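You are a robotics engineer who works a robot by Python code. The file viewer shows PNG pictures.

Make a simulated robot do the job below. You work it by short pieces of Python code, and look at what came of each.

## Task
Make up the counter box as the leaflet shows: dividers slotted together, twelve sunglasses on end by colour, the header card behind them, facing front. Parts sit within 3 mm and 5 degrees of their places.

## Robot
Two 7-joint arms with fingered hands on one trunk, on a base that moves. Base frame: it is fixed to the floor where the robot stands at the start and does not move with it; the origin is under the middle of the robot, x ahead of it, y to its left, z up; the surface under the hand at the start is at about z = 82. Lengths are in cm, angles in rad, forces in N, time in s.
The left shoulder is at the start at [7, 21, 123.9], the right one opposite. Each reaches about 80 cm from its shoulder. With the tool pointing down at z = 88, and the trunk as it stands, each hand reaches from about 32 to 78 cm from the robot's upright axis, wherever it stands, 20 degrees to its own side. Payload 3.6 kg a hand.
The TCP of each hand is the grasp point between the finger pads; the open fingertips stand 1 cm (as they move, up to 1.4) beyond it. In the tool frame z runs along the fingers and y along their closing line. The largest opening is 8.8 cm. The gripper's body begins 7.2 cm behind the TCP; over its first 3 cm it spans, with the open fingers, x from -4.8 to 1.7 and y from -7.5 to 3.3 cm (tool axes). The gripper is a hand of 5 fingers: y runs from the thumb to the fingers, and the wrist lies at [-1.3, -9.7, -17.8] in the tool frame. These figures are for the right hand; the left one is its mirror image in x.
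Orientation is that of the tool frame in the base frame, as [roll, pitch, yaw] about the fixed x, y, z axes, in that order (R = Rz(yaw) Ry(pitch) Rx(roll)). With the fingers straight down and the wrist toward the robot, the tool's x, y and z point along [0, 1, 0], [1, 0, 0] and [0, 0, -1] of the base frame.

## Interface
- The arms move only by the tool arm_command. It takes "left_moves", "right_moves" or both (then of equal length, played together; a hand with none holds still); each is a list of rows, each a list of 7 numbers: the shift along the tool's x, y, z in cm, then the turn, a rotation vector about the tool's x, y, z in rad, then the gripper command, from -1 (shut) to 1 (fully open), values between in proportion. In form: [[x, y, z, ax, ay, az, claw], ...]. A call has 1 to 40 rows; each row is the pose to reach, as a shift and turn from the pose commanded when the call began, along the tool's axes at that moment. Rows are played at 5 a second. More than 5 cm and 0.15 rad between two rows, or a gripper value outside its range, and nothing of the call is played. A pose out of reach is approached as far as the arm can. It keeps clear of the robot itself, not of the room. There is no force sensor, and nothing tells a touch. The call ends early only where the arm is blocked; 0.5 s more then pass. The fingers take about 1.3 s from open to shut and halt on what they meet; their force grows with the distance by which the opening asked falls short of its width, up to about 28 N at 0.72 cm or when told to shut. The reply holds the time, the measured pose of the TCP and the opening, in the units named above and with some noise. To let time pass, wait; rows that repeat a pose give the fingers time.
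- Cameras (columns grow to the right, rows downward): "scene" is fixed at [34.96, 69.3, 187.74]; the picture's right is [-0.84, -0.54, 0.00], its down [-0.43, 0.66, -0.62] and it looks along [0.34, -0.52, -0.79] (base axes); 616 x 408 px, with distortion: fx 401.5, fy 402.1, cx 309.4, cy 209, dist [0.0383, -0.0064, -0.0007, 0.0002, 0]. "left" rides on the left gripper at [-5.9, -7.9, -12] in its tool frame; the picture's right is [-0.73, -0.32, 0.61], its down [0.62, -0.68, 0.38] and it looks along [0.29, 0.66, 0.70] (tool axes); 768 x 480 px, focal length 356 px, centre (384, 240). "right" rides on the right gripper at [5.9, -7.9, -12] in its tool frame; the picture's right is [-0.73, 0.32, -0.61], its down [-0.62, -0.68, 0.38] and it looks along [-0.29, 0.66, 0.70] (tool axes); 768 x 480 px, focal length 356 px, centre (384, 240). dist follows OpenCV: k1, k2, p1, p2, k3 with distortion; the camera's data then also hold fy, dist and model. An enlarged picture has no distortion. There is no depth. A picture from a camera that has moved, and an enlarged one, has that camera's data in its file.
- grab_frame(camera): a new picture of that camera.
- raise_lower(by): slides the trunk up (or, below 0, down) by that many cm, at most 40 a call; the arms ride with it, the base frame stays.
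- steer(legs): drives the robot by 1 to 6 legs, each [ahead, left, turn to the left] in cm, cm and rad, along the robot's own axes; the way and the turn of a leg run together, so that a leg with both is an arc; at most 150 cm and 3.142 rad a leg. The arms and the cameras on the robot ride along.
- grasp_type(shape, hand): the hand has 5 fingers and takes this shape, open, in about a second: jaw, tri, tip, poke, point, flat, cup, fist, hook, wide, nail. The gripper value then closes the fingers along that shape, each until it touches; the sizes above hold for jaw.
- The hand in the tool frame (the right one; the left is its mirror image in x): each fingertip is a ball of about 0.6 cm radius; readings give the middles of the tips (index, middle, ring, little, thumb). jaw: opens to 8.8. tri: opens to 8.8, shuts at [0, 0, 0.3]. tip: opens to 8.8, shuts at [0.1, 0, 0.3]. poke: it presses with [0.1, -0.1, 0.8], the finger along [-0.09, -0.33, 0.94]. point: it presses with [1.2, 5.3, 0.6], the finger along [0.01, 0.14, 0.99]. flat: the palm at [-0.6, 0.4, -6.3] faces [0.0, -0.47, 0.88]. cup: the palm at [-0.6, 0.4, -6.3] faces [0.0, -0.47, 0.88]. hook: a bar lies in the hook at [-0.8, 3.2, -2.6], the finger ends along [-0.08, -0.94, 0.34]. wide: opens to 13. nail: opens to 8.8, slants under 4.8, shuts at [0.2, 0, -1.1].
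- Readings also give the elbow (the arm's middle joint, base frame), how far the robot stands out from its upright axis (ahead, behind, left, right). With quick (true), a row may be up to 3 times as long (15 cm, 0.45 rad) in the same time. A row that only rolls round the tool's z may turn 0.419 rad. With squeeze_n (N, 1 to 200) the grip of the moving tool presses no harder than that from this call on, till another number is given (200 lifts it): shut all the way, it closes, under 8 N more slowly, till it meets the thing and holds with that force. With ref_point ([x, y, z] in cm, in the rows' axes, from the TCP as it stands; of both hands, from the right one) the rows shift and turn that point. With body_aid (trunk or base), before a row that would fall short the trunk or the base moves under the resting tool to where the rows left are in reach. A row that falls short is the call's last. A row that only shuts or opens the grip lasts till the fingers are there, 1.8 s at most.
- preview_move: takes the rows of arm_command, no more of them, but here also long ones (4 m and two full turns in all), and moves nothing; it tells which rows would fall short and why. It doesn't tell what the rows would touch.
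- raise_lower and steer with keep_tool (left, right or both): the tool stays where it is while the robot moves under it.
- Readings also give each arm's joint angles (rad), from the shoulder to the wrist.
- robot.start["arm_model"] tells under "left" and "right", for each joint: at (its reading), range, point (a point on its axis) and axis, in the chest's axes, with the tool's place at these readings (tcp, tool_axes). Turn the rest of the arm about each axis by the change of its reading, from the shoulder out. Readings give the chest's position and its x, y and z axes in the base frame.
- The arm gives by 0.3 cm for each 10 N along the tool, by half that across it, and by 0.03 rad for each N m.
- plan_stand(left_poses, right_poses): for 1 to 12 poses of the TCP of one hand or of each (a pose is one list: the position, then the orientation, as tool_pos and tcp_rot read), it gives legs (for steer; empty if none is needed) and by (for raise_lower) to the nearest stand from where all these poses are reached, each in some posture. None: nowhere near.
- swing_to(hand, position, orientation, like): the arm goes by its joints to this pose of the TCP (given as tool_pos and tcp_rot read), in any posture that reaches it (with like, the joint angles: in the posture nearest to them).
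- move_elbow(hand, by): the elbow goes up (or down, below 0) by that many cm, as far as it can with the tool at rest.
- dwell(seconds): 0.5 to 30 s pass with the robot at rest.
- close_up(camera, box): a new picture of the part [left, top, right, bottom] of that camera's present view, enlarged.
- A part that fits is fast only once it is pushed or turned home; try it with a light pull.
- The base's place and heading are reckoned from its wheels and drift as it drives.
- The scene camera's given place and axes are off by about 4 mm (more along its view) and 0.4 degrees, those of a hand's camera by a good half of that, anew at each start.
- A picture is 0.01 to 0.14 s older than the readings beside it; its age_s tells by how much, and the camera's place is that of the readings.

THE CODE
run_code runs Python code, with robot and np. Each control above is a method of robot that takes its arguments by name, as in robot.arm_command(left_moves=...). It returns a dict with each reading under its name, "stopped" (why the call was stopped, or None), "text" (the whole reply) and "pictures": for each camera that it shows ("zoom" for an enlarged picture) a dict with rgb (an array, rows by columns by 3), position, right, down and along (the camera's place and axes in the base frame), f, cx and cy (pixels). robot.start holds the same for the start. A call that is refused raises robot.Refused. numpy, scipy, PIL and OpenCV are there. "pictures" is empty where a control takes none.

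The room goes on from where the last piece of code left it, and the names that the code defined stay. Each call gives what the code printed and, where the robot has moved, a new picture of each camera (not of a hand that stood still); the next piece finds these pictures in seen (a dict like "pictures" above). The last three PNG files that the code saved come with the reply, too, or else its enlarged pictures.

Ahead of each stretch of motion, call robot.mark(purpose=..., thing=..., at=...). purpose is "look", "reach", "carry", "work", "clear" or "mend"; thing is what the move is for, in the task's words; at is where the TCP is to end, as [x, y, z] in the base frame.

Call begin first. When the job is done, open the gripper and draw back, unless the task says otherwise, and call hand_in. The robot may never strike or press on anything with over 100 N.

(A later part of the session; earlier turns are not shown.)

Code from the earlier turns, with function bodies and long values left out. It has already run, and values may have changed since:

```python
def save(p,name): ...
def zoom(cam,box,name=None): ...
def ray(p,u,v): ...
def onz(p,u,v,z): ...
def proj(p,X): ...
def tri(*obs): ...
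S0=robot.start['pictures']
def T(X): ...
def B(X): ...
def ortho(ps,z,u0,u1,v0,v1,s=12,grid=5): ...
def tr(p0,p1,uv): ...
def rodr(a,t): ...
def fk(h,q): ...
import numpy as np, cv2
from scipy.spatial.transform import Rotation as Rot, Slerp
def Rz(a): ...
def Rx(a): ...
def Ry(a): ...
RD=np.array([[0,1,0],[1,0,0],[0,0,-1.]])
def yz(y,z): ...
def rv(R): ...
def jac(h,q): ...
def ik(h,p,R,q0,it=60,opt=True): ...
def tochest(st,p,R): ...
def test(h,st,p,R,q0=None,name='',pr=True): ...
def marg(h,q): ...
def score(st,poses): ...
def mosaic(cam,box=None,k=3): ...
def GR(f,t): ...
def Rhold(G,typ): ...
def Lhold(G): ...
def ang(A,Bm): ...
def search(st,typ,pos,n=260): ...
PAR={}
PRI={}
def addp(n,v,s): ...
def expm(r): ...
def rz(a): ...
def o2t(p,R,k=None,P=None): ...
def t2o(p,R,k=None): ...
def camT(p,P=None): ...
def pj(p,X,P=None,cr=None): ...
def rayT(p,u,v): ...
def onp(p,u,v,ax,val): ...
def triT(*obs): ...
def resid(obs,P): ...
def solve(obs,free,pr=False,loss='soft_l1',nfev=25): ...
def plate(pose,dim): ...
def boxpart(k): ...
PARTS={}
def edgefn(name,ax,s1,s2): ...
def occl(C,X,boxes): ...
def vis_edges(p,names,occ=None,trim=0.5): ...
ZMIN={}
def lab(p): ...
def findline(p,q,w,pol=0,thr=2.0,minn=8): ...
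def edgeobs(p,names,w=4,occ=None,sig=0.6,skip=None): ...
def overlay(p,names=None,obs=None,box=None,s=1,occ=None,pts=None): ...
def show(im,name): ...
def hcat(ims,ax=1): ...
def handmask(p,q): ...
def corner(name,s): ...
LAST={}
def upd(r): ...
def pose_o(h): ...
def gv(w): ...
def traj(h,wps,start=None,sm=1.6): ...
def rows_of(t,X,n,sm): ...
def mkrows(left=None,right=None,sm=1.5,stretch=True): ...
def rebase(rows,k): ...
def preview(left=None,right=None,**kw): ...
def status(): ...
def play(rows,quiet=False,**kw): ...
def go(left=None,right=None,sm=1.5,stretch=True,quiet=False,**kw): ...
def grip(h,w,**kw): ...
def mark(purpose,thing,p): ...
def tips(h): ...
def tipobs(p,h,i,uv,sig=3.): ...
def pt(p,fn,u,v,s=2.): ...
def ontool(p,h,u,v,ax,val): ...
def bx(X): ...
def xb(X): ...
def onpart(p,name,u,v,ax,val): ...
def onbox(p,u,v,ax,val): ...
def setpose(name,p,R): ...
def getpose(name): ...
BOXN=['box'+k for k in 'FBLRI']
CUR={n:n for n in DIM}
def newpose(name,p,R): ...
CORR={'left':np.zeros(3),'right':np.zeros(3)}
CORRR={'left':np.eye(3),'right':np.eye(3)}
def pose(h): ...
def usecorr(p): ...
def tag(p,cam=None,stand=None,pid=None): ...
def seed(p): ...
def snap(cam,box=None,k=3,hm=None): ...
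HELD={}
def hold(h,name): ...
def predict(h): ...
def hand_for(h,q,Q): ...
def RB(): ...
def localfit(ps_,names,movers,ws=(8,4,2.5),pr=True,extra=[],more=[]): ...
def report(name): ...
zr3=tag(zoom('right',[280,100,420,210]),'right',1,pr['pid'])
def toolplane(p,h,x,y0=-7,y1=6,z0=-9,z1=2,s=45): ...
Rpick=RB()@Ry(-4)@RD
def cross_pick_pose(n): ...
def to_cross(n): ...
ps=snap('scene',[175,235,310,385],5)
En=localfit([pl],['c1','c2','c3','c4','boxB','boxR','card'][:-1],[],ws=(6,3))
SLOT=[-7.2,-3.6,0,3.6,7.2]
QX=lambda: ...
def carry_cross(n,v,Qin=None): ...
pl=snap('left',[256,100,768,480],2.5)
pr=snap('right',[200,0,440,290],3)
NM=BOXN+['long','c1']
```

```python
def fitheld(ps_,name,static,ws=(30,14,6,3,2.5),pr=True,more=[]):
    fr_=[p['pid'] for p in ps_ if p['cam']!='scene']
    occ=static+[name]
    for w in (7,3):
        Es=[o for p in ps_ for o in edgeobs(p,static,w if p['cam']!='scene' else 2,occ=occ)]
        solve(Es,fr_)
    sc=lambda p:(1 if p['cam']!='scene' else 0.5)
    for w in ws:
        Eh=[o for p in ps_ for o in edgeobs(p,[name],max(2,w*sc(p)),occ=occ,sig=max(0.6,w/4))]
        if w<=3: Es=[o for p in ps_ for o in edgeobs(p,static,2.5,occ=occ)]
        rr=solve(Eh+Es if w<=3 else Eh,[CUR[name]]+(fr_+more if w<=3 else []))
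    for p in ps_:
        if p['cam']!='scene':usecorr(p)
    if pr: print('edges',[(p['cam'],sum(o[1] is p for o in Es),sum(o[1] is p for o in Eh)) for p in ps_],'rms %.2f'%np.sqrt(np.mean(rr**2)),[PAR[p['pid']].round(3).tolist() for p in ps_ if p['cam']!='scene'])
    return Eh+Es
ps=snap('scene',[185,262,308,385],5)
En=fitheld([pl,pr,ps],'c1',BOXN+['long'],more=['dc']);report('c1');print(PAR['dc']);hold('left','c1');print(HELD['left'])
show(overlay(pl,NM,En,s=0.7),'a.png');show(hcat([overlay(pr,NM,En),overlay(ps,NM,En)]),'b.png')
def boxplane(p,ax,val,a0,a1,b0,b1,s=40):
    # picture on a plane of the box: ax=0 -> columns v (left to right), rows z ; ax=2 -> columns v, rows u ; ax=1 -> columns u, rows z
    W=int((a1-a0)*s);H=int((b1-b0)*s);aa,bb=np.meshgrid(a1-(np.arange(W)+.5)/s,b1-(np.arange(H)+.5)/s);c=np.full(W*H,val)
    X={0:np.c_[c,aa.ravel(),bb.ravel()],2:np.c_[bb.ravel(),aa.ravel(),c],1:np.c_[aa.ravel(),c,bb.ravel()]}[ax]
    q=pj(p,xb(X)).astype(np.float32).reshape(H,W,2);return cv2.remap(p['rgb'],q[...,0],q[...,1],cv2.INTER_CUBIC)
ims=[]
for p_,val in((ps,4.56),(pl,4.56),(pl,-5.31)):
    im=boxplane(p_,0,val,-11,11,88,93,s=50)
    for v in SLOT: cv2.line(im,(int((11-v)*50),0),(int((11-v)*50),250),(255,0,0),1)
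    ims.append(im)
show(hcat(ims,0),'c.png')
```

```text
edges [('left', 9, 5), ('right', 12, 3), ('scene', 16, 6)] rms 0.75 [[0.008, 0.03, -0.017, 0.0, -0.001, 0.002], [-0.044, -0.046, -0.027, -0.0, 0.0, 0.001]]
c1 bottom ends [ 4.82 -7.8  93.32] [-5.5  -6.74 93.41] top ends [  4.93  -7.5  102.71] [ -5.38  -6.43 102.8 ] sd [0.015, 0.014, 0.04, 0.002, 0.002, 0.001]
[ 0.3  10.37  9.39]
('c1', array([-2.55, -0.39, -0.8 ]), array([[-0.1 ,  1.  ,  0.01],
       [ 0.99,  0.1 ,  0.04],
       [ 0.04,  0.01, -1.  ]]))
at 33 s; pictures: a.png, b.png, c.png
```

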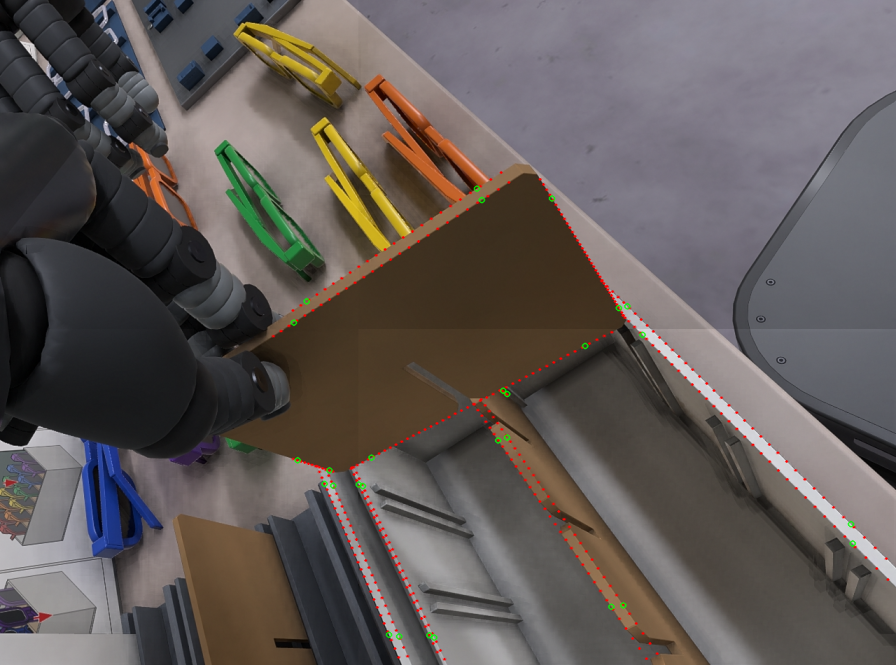

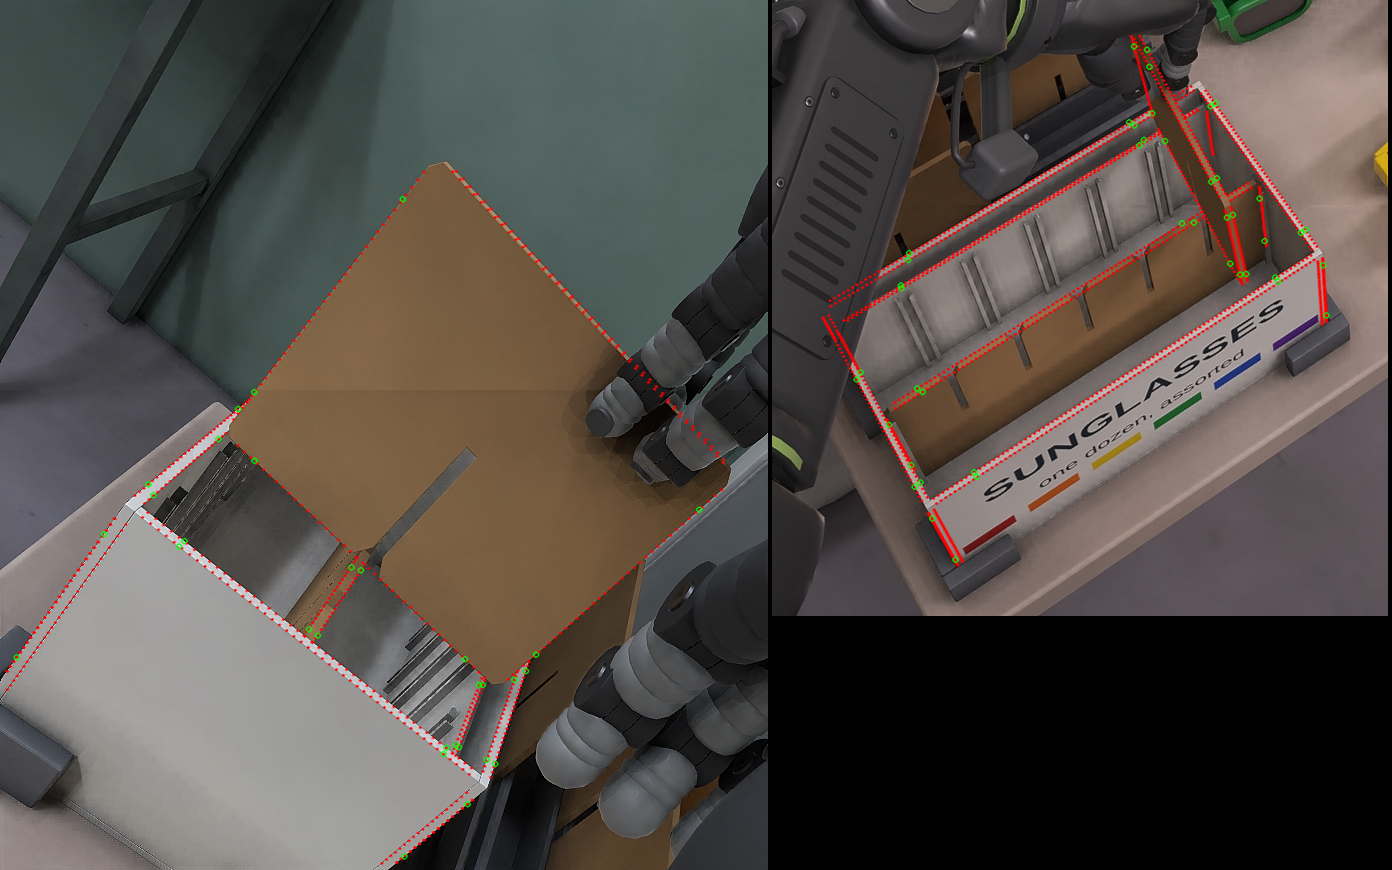

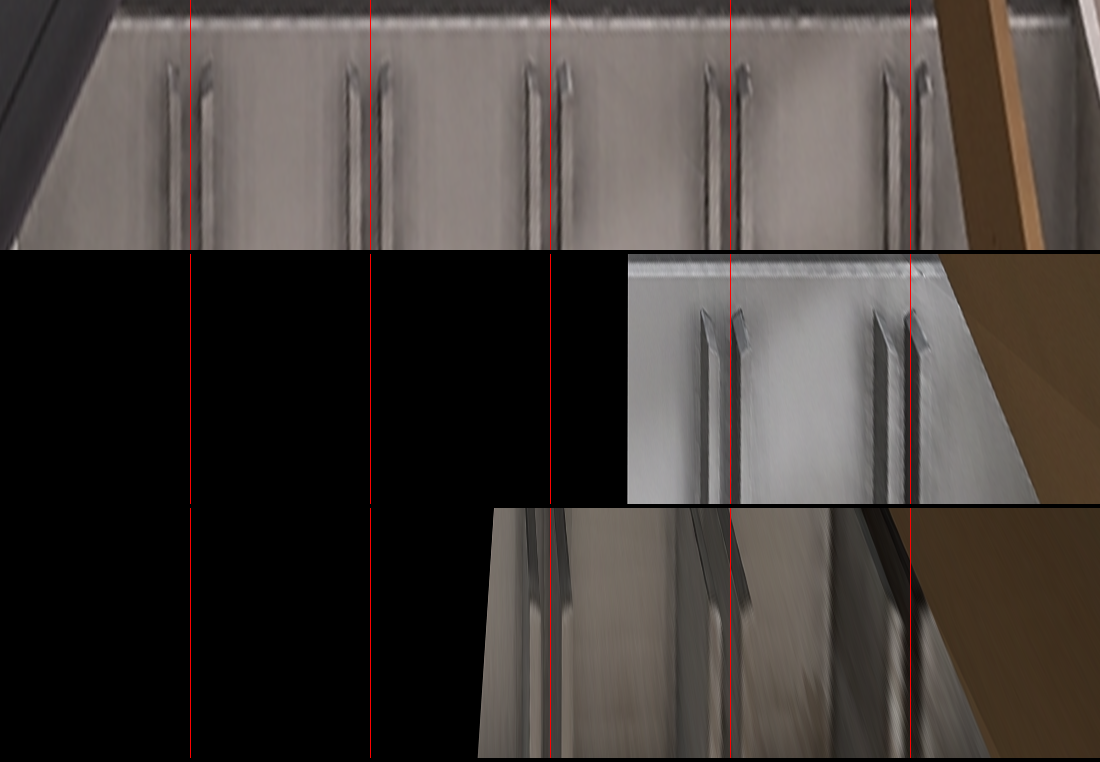

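```python
HD=9.4
def enter_cross(n,v,static):
    hold('left',n)
    w1=hand_for('left',xb([-0.36,v,92.9+HD]),QX());w1.update(v=0.6,a=0.04)
    w2=hand_for('left',xb([-0.36,v,90.2+HD]),QX());w2.update(v=0.7)
    r=go([w1,w2],sm=1.0);predict('left')
    pl=snap('left',[300,150,768,480],2.5);pr=snap('right',[200,0,440,290],3);ps=snap('scene',[185,262,308,385],5)
    En=fitheld([pl,pr,ps],n,static,ws=(6,3,2.5));report(n)
    show(hcat([overlay(pl,static+[n],En,s=0.7),overlay(ps,[])]),'a.png')
    return pl,pr,ps
pl,pr,ps=enter_cross('c1',SLOT[0],BOXN+['long'])
```

```text
t 35.1
left [50.25 60.38 98.76] y [0.111, -0.993, 0.043] z [0.01, -0.042, -0.999] w 0.0 q [1.124, 0.215, -1.499, 1.356, 1.674, -0.963, -0.909]
right [ 51.89  44.87 100.55] y [0.003, 0.965, 0.261] z [0.001, 0.261, -0.965] w 4.57 q [1.166, 1.405, -1.759, 1.955, 2.363, -0.459, -1.403]
edges [('left', 8, 4), ('right', 14, 3), ('scene', 16, 4)] rms 1.36 [[0.043, 0.056, 0.058, 0.001, -0.001, -0.0], [-0.055, -0.042, -0.021, 0.0, 0.0, 0.001]]
c1 bottom ends [ 4.76 -7.23 90.02] [-5.61 -7.3  90.09] top ends [ 4.82 -6.97 99.41] [-5.55 -7.04 99.48] sd [0.014, 0.016, 0.02, 0.002, 0.002, 0.002]
at 35 s; pictures: scene, left, a.png
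```

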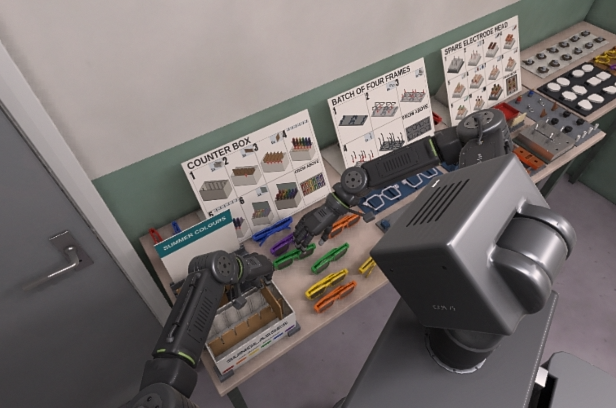

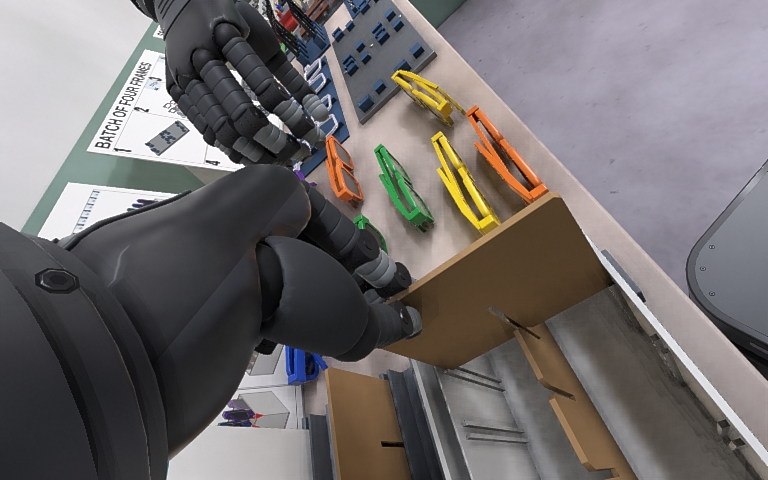

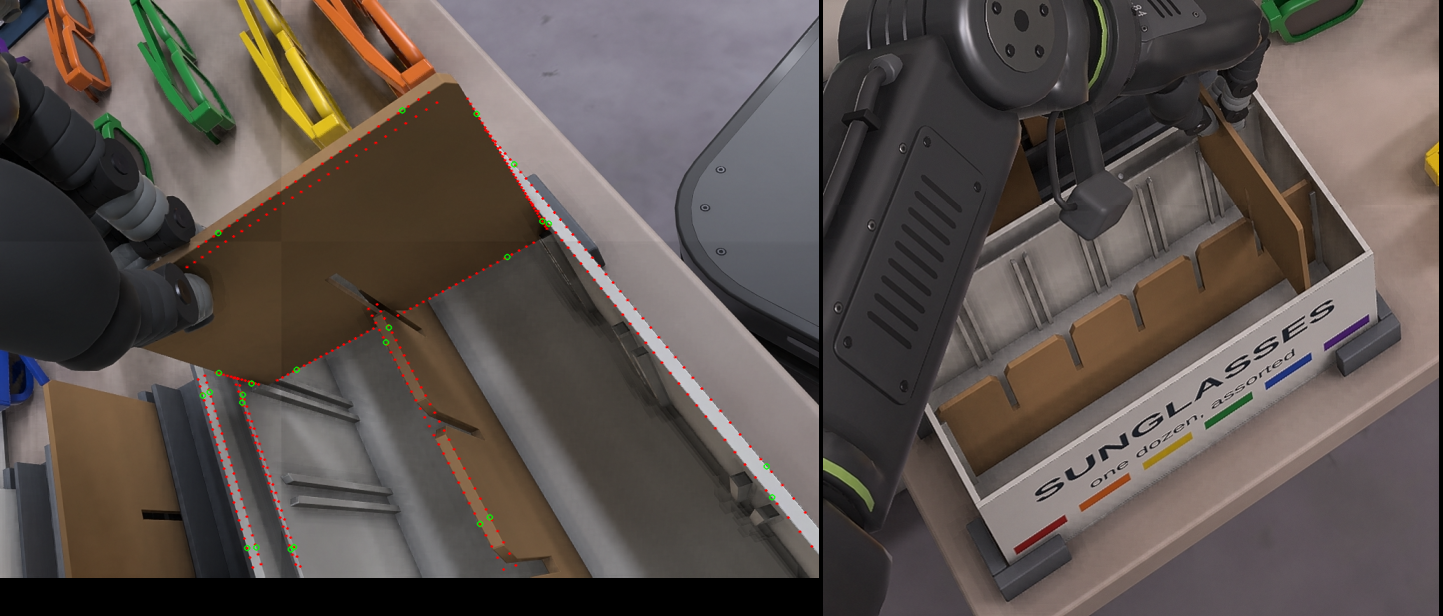

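```python
def fitheld(ps_,name,static,ws=(30,14,6,3,2.5),pr=True,more=[],h='left'):
    fr_=[p['pid'] for p in ps_ if p['cam']!='scene']
    occ=static+[name]
    for w in (7,3):
        Es=[o for p in ps_ for o in edgeobs(p,static,w if p['cam']!='scene' else 2,occ=occ)]
        solve(Es,fr_)
    for p in ps_:
        if p['cam']!='scene':usecorr(p)
    if h: predict(h)
    sc=lambda p:(1 if p['cam']!='scene' else 0.5)
    for w in ws:
        Eh=[o for p in ps_ for o in edgeobs(p,[name],max(2,w*sc(p)),occ=occ,sig=max(0.6,w/4))]
        if w<=3: Es=[o for p in ps_ for o in edgeobs(p,static,2.5,occ=occ)]
        rr=solve(Eh+Es if w<=3 else Eh,[CUR[name]]+(fr_+more if w<=3 else []))
    for p in ps_:
        if p['cam']!='scene':usecorr(p)
    if pr: print('edges',[(p['cam'],sum(o[1] is p for o in Es),sum(o[1] is p for o in Eh)) for p in ps_],'rms %.2f'%np.sqrt(np.mean(rr**2)),[PAR[p['pid']].round(3).tolist() for p in ps_ if p['cam']!='scene'])
    return Eh+Es
En=fitheld([pl,pr,ps],'c1',BOXN+['long'],ws=(6,3,2.5));report('c1')
show(hcat([overlay(pl,NM,En,s=0.7),overlay(pr,NM,En,s=0.7)]),'a.png')
```

```text
edges [('left', 8, 4), ('right', 14, 3), ('scene', 16, 4)] rms 1.34 [[0.028, 0.014, 0.085, -0.0, -0.001, 0.0], [-0.053, -0.04, -0.025, 0.0, 0.0, 0.001]]
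c1 bottom ends [ 4.76 -7.24 90.03] [-5.61 -7.33 90.09] top ends [ 4.81 -7.   99.42] [-5.56 -7.09 99.48] sd [0.014, 0.019, 0.02, 0.002, 0.002, 0.002]
at 35 s; pictures: a.png
```

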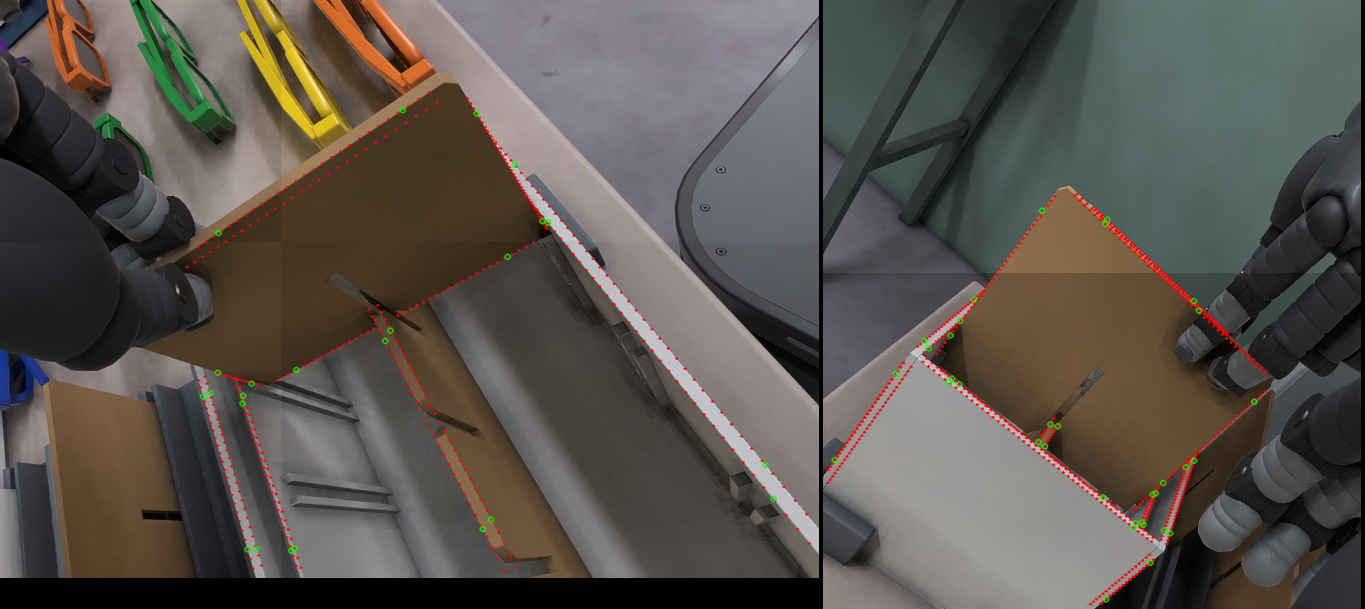

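```python
predict('left');report('c1')
Eh=[o for p in (pl,pr,ps) for o in edgeobs(p,['c1'],5 if p is not ps else 3,occ=NM)]
for o,x in zip(Eh,resid(Eh,PAR)): print(o[1]['cam'],o[2].info,(x*o[4]).round(1))
show(hcat([overlay(pl,NM,Eh,s=0.7),overlay(ps,NM,Eh,box=(330,50,600,330),s=2.5)]),'a.png')
```

```text
c1 bottom ends [ 4.66 -7.16 90.04] [-5.71 -7.17 90.1 ] top ends [ 4.71 -7.12 99.43] [-5.66 -7.13 99.49] sd [0.0, 0.0, 0.0, 0.0, 0.0, 0.0]
left ('c1', 1, -1, -1) [6.  4.1]
left ('c1', 1, 1, 1) [-3.9 -4.9]
left ('c1', 2, -1, 1) [-1.7 -1.1]
right ('c1', 1, -1, 1) [3.1 1. ]
right ('c1', 1, 1, -1) [3.3 2. ]
right ('c1', 1, 1, 1) [-1.4 -3.2]
right ('c1', 2, 1, -1) [3.3 2.2]
right ('c1', 2, 1, 1) [3.4 3.4]
scene ('c1', 1, -1, -1) [2.8 1.6]
scene ('c1', 1, -1, 1) [3.6 2.6]
scene ('c1', 1, 1, 1) [-2.7 -3.5]
scene ('c1', 2, -1, -1) [1.5 2.2]
scene ('c1', 2, 1, -1) [1.6 2.1]
at 35 s; pictures: a.png
```

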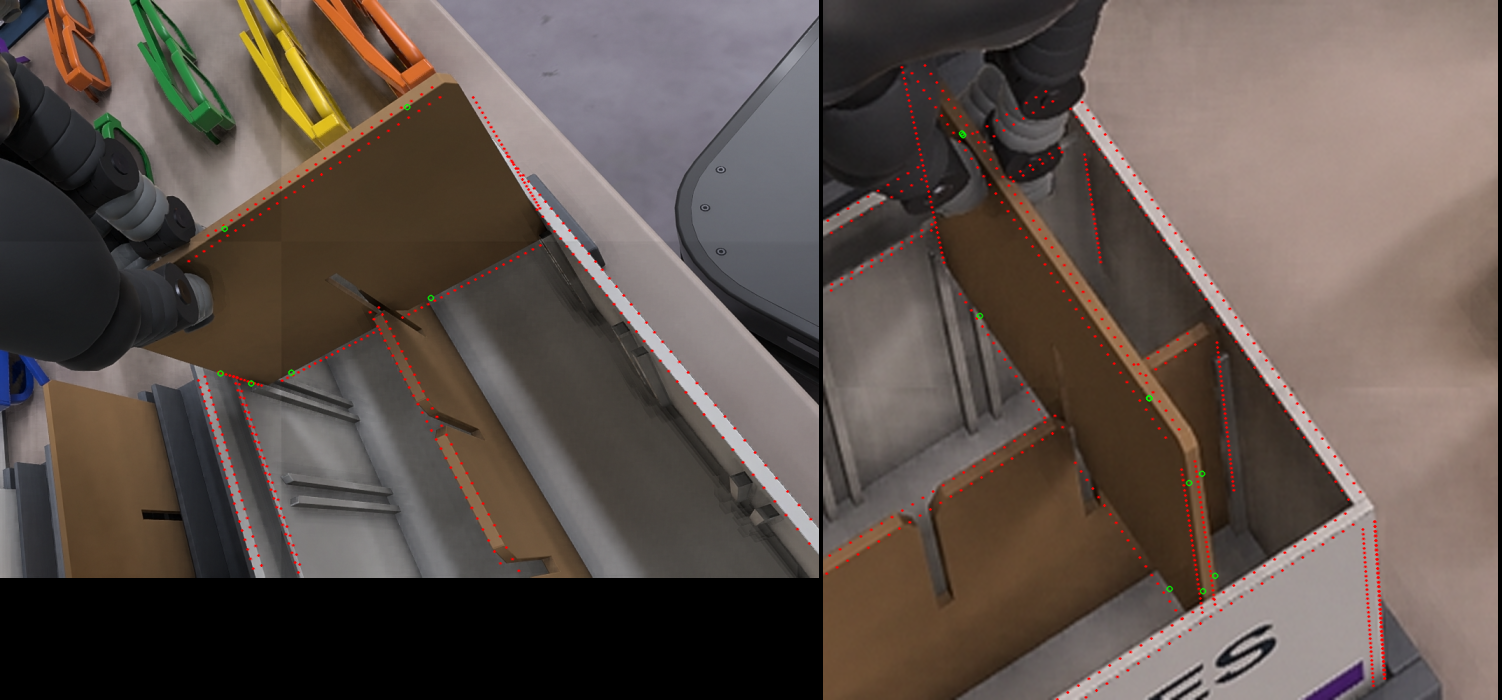

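```python
r=robot.close_up(camera='left',box=[300,150,400,250]);print([k for k in r if k!='pictures'],r['pictures']['zoom']['position'],pl['position'],r.get('left_tool_pos'),LAST['left_tool_pos'])
MOUNT={}
for h in('left','right'):
    p=S0[h];Rt=Rot.from_euler('xyz',robot.start[h+'_tcp_rot']).as_matrix();u_,s_,v_=np.linalg.svd(np.c_[p['right'],p['down'],p['along']])
    MOUNT[h]=(Rt.T@(p['position']-robot.start[h+'_tool_pos']),Rt.T@u_@v_)
print(MOUNT)
lib7=r'''
def handpose(p,P=None):
    # true hand pose in table frame, from picture p
    h=p['cam'];P=dict(P or PAR);P['he_'+h]=np.zeros(6);C,Rm=camT(p,P);R=Rm@MOUNT[h][1].T;return C-R@MOUNT[h][0],R
def usecorr(p):
    h=p['cam'];p1,R1=handpose(p);pr_,Rr=o2t(*pose_o(h));CORR[h]=p1-pr_;CORRR[h]=R1@Rr.T
def sat(p):
    if 'sat' not in p:
        a=lab(p);s=(a[...,0]-a[...,2])/(a[...,0]+a[...,2]+10)*200;p['sat']=np.repeat(s[...,None],3,2)
    return p['sat']
def edgeobs(p,names,w=4,occ=None,sig=0.6,skip=None):
    obs=[];cr=camT(p)
    for name,ax,s1,s2,v1,v2,fn,X,q,R,o in vis_edges(p,names,occ):
        if skip and skip(name,ax,s1,s2):continue
        if name.startswith('box') and (ax!=2 and s2<0 or (ax==2 and (name in('boxL','boxR','boxI') or (name=='boxF' and s1>0) or (name=='boxB' and s1<0)))):continue
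        m=X[len(X)//2];d=q[-1]-q[0];n=np.array([-d[1],d[0]])/(np.hypot(*d)+1e-9);q0=pj(p,m,cr=cr)
        side=lambda vec:(pj(p,m+vec,cr=cr)-q0)[0]@n
        pol=0;pp=p;isb=name.startswith('box')
        if not isb:
            h=PARTS[name](PAR)[2];wd=abs(side(-s1*R[:,0]*2*h[0]))
            if v1 and v2 and (wd<4 or ax==2): continue
        if ax!=2 and s2>0 and v2 and (isb or v1 or name=='card'): pol=np.sign(side(-s1*R[:,o[0]]*0.1))
        if name=='card' and not v1 and ax!=2: pol=0
        if not isb and name!='card' and not(v1 and v2):
            pol=np.sign(side(-s2*R[:,o[1]]*0.1) if v1 else side(-s1*R[:,o[0]]*0.1));pp={'lab':sat(p)}
        r=findline(pp,q,w,pol,thr=2.0 if pp is p else 4.0)
        if r is not None and pp is not p:
            # settle on the nearest brightness edge, which is sharper
            t=np.linspace(-.1,1.1,len(q))[:,None];r2=findline(p,r[0][0]+t*(r[0][1]-r[0][0]),1.5)
            if r2 is not None: r=r2
        if r is not None:
            fn.info=(name,ax,s1,s2);obs.append(('ln',p,fn,r[0],sig*max(1,np.sqrt(30/r[1]))))
    return obs
'''
exec(lib7)
En=fitheld([pl,pr,ps],'c1',BOXN+['long'],ws=(10,6,3,2.5));report('c1')
show(hcat([overlay(pl,NM,En,s=0.7),overlay(pr,NM,En,s=0.7)]),'a.png')
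```

```text
['stopped', 'text', '4.80 times; it has an f, cx and cy of its own'] [ 66.25  44.99 110.54] [ 66.25  44.99 110.54] None [69.53, 35.37, 98.76]
{'left': (array([ -6.02,  -7.97, -12.01]), array([[-0.73,  0.62,  0.29],
       [-0.32, -0.68,  0.66],
       [ 0.6 ,  0.39,  0.7 ]])), 'right': (array([  5.88,  -7.89, -12.11]), array([[-0.73, -0.62, -0.29],
       [ 0.32, -0.68,  0.66],
       [-0.61,  0.38,  0.7 ]]))}
edges [('left', 8, 5), ('right', 13, 5), ('scene', 15, 4)] rms 0.77 [[0.038, 0.012, 0.088, 0.0, -0.001, 0.001], [-0.039, -0.054, -0.024, -0.0, -0.0, 0.001]]
c1 bottom ends [ 4.77 -7.2  90.19] [-5.6  -7.29 90.21] top ends [ 4.79 -7.2  99.58] [-5.58 -7.29 99.6 ] sd [0.012, 0.011, 0.011, 0.002, 0.002, 0.002]
at 35 s; pictures: a.png
```

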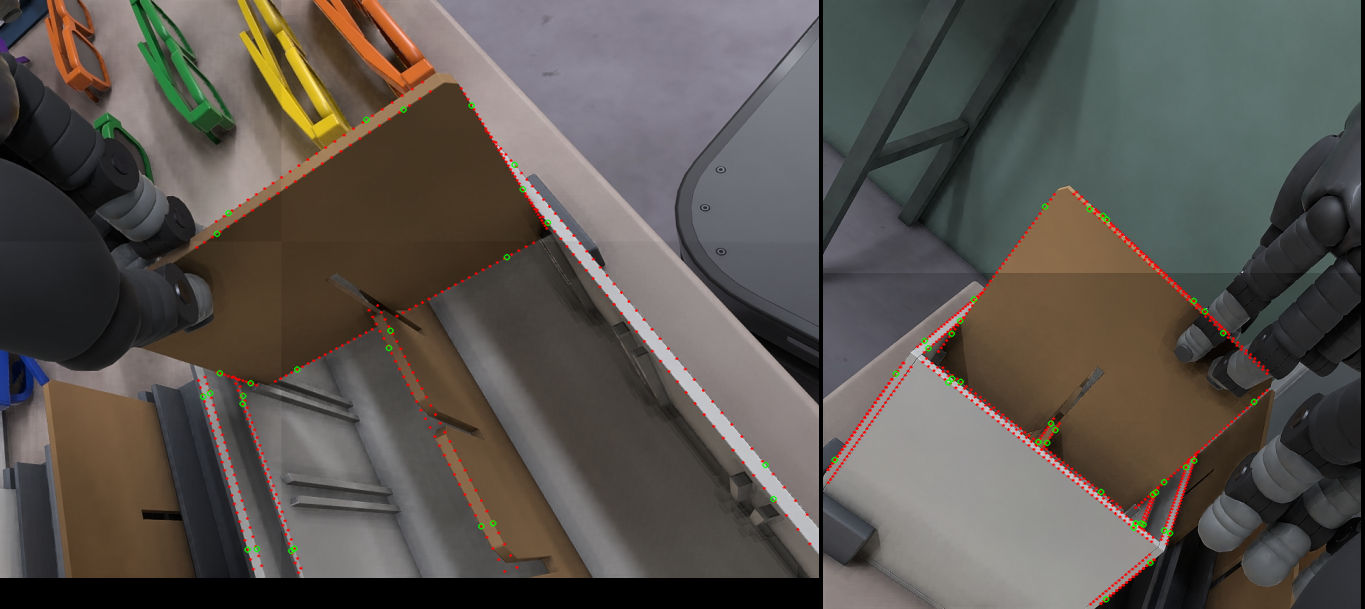

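```python
MOUNT['left']=(np.array([-5.9,-7.9,-12.]),MOUNT['left'][1]);MOUNT['right']=(np.array([5.9,-7.9,-12.]),MOUNT['right'][1])
usecorr(pl);usecorr(pr)
def seat_cross(n,v,static):
    hold('left',n)
    w1=hand_for('left',xb([-0.38,v,92.8]),QX());w1.update(v=1.6)
    w2=hand_for('left',xb([-0.38,v,91.68]),QX());w2.update(v=0.6)
    r=go([w1,w2],sm=1.2);predict('left')
    pl=snap('left',[300,100,768,480],2.5);pr=snap('right',[200,50,440,290],3);ps=snap('scene',[185,262,308,385],5)
    En=fitheld([pl,pr,ps],n,static,ws=(10,5,2.5));report(n)
    show(hcat([overlay(pl,static+[n],En,s=0.65),overlay(pr,[],box=(100,100,700,650)),]),'a.png')
    return pl,pr,ps
pl,pr,ps=seat_cross('c1',SLOT[0],BOXN+['long'])
```

```text
t 37.2
left [50.53 60.2  90.99] y [0.108, -0.994, 0.032] z [0.015, -0.03, -0.999] w 0.0 q [0.986, 0.14, -1.503, 1.141, 1.653, -0.908, -1.1]
right [ 51.73  44.92 100.56] y [0.003, 0.965, 0.262] z [0.0, 0.262, -0.965] w 4.57 q [1.166, 1.405, -1.759, 1.953, 2.363, -0.459, -1.403]
edges [('left', 8, 3), ('right', 11, 3), ('scene', 9, 1)] rms 1.45 [[-0.077, 0.063, -0.057, 0.001, 0.003, 0.001], [-0.084, -0.076, -0.072, -0.002, 0.002, 0.001]]
c1 bottom ends [ 5.04 -7.04 82.31] [-5.32 -7.16 82.31] top ends [ 5.05 -7.12 91.7 ] [-5.32 -7.24 91.71] sd [0.011, 0.012, 0.012, 0.003, 0.027, 0.003]
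at 37 s; pictures: scene, left, a.png
```

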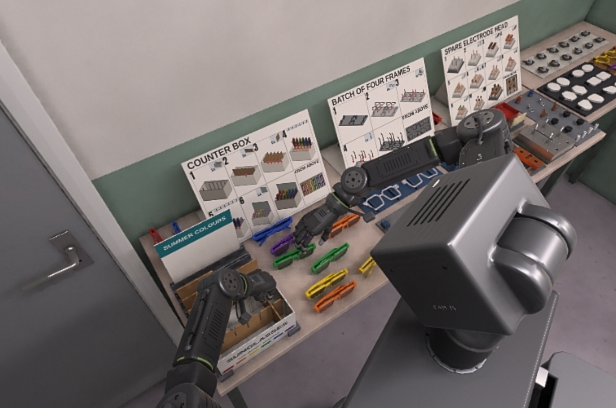

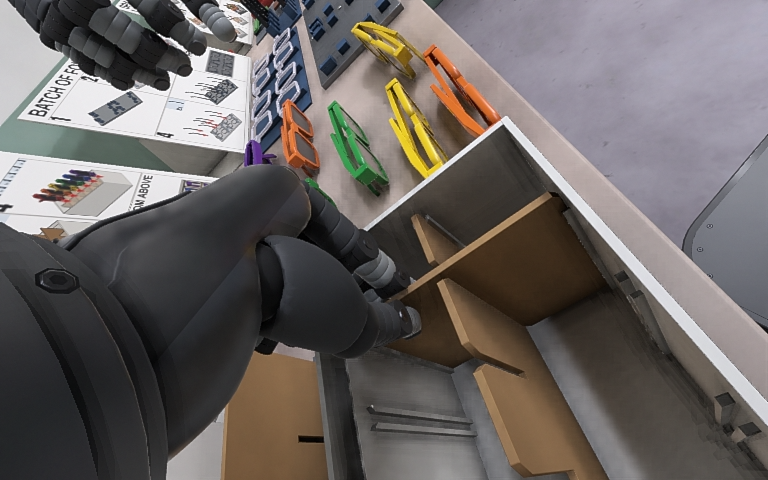

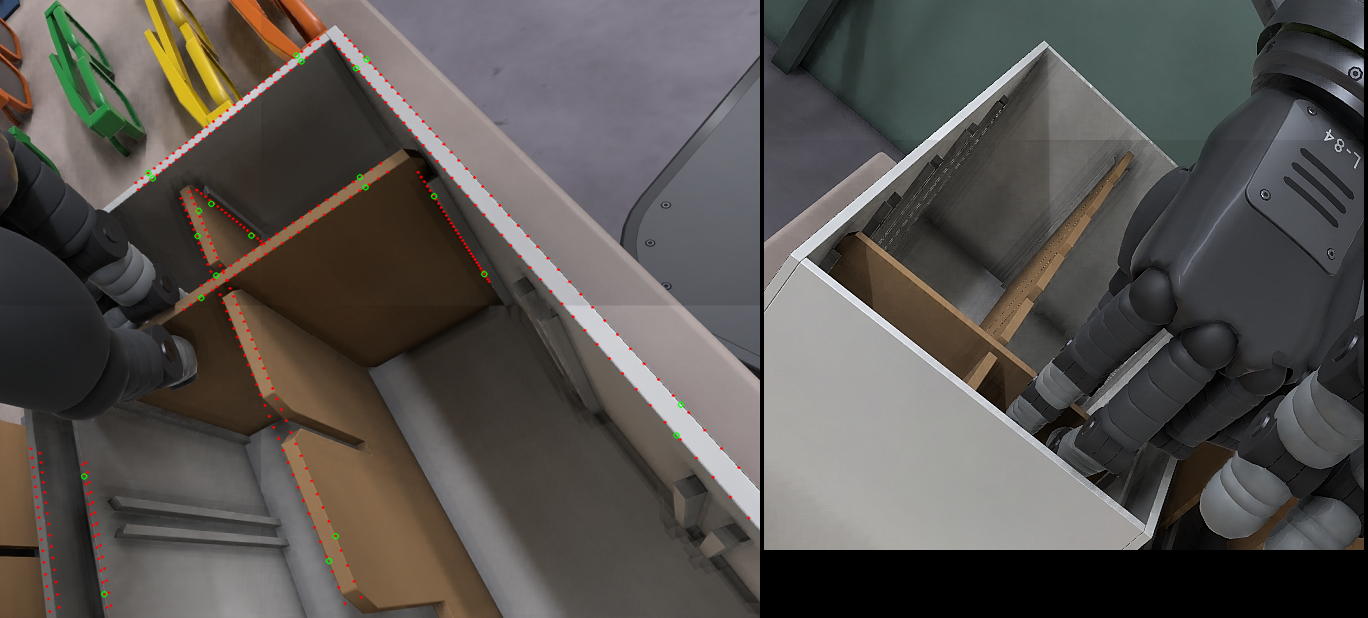

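```python
def inbox(name,u,v,ztop,Q,dim):
    def fn(P):
        a=P['box'];R=rz(a[2]);d=P[dim];return R@Q,R@np.array([u,v,ztop-d[2]/2])+[a[0],a[1],0],d/2
    PARTS[name]=fn;ZMIN[name]=88
inbox('long',-0.34,0,91.78,np.eye(3),'dl');inbox('c1',-0.38,SLOT[0],91.78,Rz(-90),'dc')
def to_cross(n,wrel=1.0):
    p0,R0=pose('left');g=cross_pick_pose(n)
    mark('clear','divider',p0+[0,0,4.5])
    grip('left',wrel,quiet=True)
    mark('reach','cross divider',g)
    return go([dict(p=p0+[0,0,4.6],v=2.2),dict(p=g+[0,0,4.4],R=Rpick,w=1.5,a=0.145),dict(p=g,v=1.6)],sm=1.4)
r=to_cross('c2')
def fitbox():
    ps=snap('scene',[185,262,308,385],5);b0=PAR['box'].copy()
    for w in(4,2):
        E_=edgeobs(ps,BOXN,w);rr=solve(E_,['box'])
    print('box',PAR['box'].round(3).tolist(),'shift',(PAR['box']-b0).round(3).tolist(),len(E_),'rms %.2f'%np.sqrt(np.mean(rr**2)))
    return ps,E_
ps,E_=fitbox();show(overlay(ps,BOXN+['long','c1'],E_,s=1.3),'a.png')
pl=snap('left',[200,60,768,480],2)
En=localfit([pl],['c2','c3','c4','c5'],[],ws=(6,3));print(tips('left'),getpose('c2')[0])
```

```text
t 42.7
left [61.6  64.22 90.88] y [0.998, 0.008, 0.067] z [0.067, -0.003, -0.998] w 1.22 q [0.918, -0.003, -1.426, 1.045, 0.368, -0.853, 0.939]
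right [ 51.71  44.88 100.57] y [0.004, 0.965, 0.262] z [0.001, 0.262, -0.965] w 4.57 q [1.168, 1.405, -1.761, 1.955, 2.363, -0.457, -1.401]
box [48.116, 67.475, 0.013] shift [0.056, -0.1, 0.0] 11 rms 0.36
edges [('left', 10, 0)] rms 0.26 [[0.096, -0.069, 0.096, -0.0, 0.0, -0.001]]
[[63.   63.44 90.62]
 [62.97 64.86 90.41]
 [60.8  66.31 95.37]
 [60.61 67.21 96.05]
 [60.31 64.24 90.37]] [61.78 61.94 91.8 ]
at 43 s; pictures: scene, left, a.png
```

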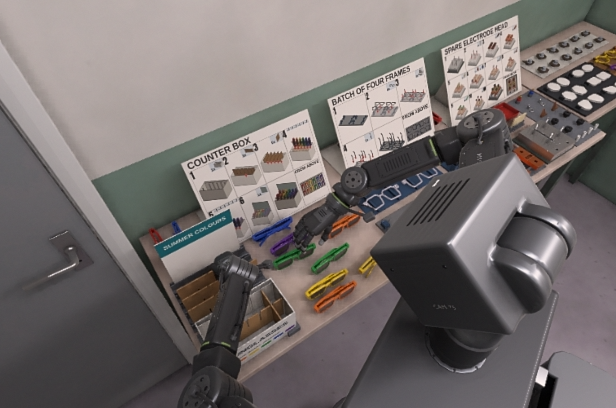

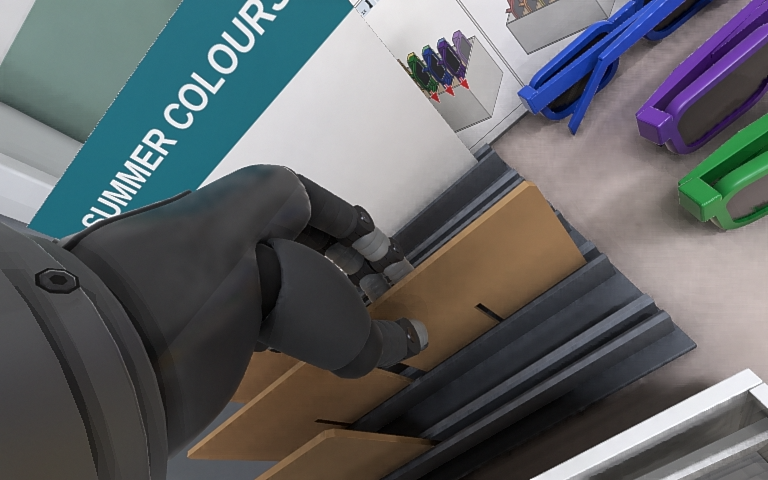

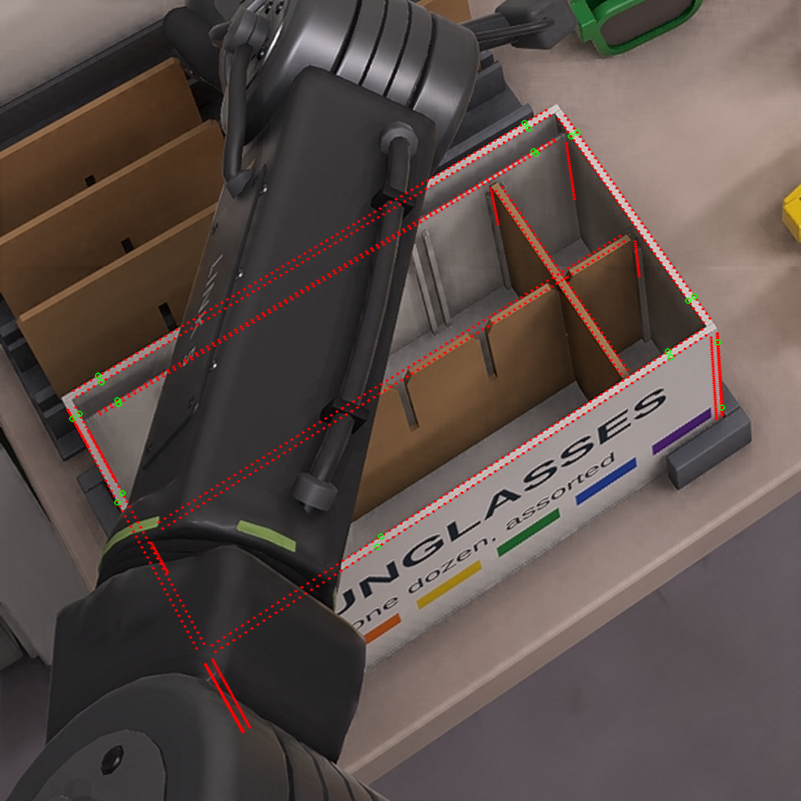

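```python
QIN=(HELD['left'][2].copy(),-0.39)
def fitheld(ps_,name,static,ws=(30,14,6,3,2.5),pr=True,more=[],h='left'):
    fr_=[p['pid'] for p in ps_ if p['cam']!='scene']+(['box'] if any(p['cam']=='scene' for p in ps_) else [])
    occ=static+[name];st=[s for s in static if s.startswith('box')]
    PRI['box']=(PAR['box'].copy(),np.array([.1,.1,.005]))
    for w in (10,5,3):
        Es=[o for p in ps_ for o in edgeobs(p,st,w if p['cam']!='scene' else max(2,w/3),occ=occ,sig=max(.6,w/5))]
        solve(Es,fr_)
    for p in ps_:
        if p['cam']!='scene':usecorr(p)
    if h: predict(h)
    sc=lambda p:(1 if p['cam']!='scene' else 0.5)
    for w in ws:
        Eh=[o for p in ps_ for o in edgeobs(p,[name],max(2,w*sc(p)),occ=occ,sig=max(0.6,w/4))]
        if w<=3: Es=[o for p in ps_ for o in edgeobs(p,st,2.5,occ=occ)]
        rr=solve(Eh+Es if w<=3 else Eh,[CUR[name]]+(fr_+more if w<=3 else []))
    for p in ps_:
        if p['cam']!='scene':usecorr(p)
    if pr: print('edges',[(p['cam'],sum(o[1] is p for o in Es),sum(o[1] is p for o in Eh)) for p in ps_],'rms %.2f'%np.sqrt(np.mean(rr**2)),[PAR[p['pid']].round(3).tolist() for p in ps_ if p['cam']!='scene'],PAR['box'].round(3).tolist())
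    return Eh+Es
def look_cross(n,static,ws=(24,12,6,3,2.5)):
    pl=snap('left',[300,150,768,480],2.5);pr=snap('right',[200,0,440,290],3);ps=snap('scene',[185,262,308,385],5)
    En=fitheld([pl,pr,ps],n,static,ws=ws);report(n)
    show(hcat([overlay(pl,static+[n],En,s=0.6,occ=static+[n]),overlay(pr,static+[n],En,s=0.6,occ=static+[n])]),'a.png')
    return pl,pr,ps
ST=BOXN+['long','c1']
r=carry_cross('c2',SLOT[1],QIN)
pl,pr,ps=look_cross('c2',ST);hold('left','c2');print(HELD['left'])
```

```text
t 48.3
left [ 50.12  63.74 101.97] y [0.101, -0.994, 0.039] z [0.016, -0.038, -0.999] w 0.0 q [1.138, 0.309, -1.415, 1.44, 1.681, -1.052, -0.92]
right [ 51.7   44.9  100.58] y [0.004, 0.965, 0.262] z [0.001, 0.262, -0.965] w 4.57 q [1.168, 1.407, -1.759, 1.955, 2.363, -0.459, -1.401]
edges [('left', 6, 4), ('right', 10, 4), ('scene', 12, 2)] rms 0.44 [[0.0, -0.018, 0.193, -0.0, -0.002, 0.0], [-0.013, 0.003, -0.041, -0.0, -0.0, 0.001]] [48.116, 67.477, 0.013]
c2 bottom ends [ 5.   -3.16 93.61] [-5.35 -3.64 93.49] top ends [  4.92  -3.66 102.99] [ -5.44  -4.14 102.87] sd [0.018, 0.017, 0.014, 0.002, 0.002, 0.003]
('c2', array([-2.23, -0.08, -1.06]), array([[-0.04,  1.  ,  0.  ],
       [ 0.99,  0.04,  0.1 ],
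       [ 0.1 ,  0.01, -1.  ]]))
at 48 s; pictures: scene, left, a.png
```

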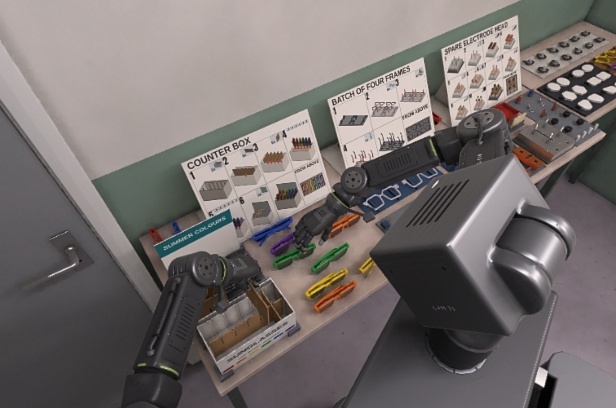

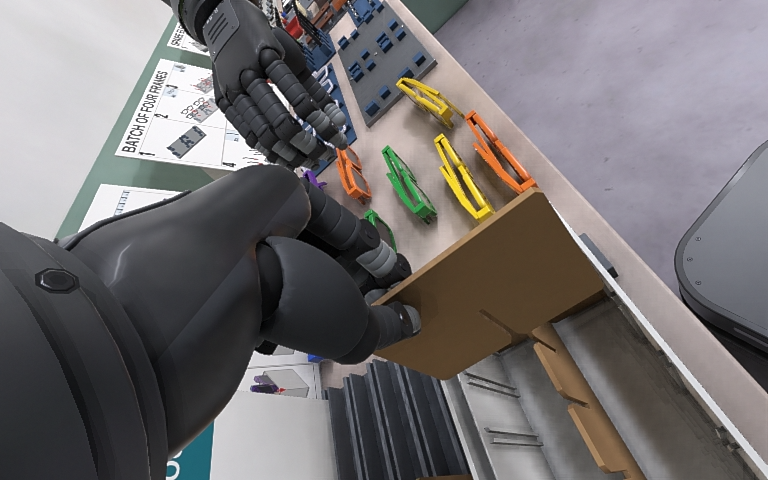

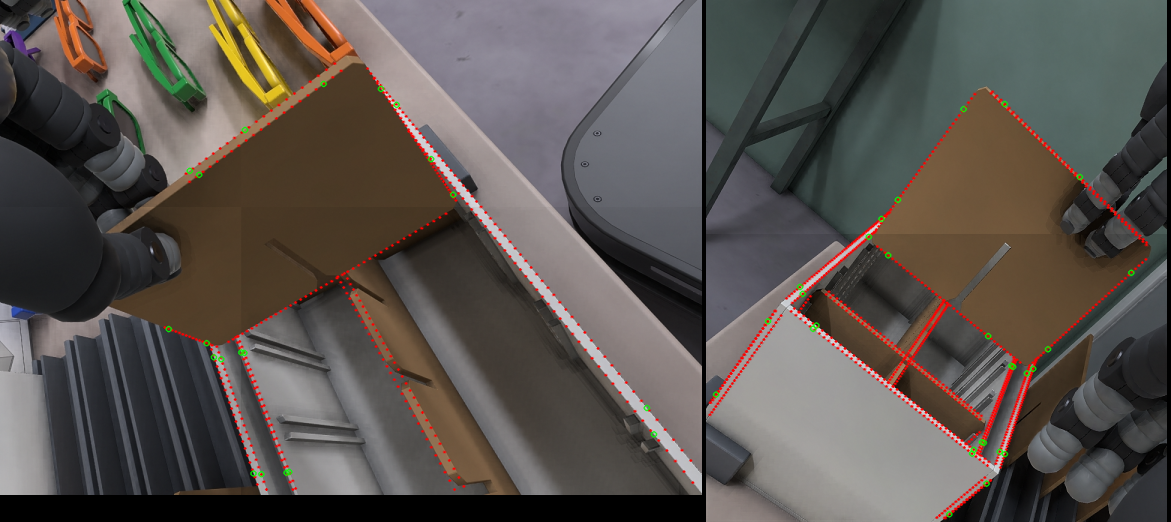

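```python
def enter_cross(n,v,static):
    hold('left',n)
    w1=hand_for('left',xb([-0.38,v,92.8+HD]),QX());w1.update(v=0.6,a=0.04)
    w2=hand_for('left',xb([-0.38,v,90.2+HD]),QX());w2.update(v=0.7)
    r=go([w1,w2],sm=1.0);predict('left')
    return look_cross(n,static,ws=(12,6,3,2.5))
pl,pr,ps=enter_cross('c2',SLOT[1],ST)
```

```text
t 50.2
left [50.01 63.9  98.43] y [0.061, -0.993, 0.099] z [0.013, -0.099, -0.995] w 0.0 q [1.052, 0.286, -1.386, 1.326, 1.737, -1.056, -1.105]
right [ 51.8   44.9  100.55] y [0.002, 0.965, 0.262] z [0.0, 0.262, -0.965] w 4.57 q [1.168, 1.407, -1.759, 1.955, 2.363, -0.459, -1.401]
edges [('left', 8, 5), ('right', 10, 4), ('scene', 12, 4)] rms 0.32 [[0.01, 0.087, 0.084, -0.0, 0.0, 0.001], [-0.017, 0.008, -0.023, 0.0, 0.0, 0.0]] [48.117, 67.477, 0.013]
c2 bottom ends [ 4.88 -3.55 90.06] [-5.49 -3.58 90.  ] top ends [ 4.83 -3.51 99.45] [-5.53 -3.54 99.4 ] sd [0.015, 0.012, 0.013, 0.002, 0.001, 0.002]
at 50 s; pictures: scene, left, a.png
```

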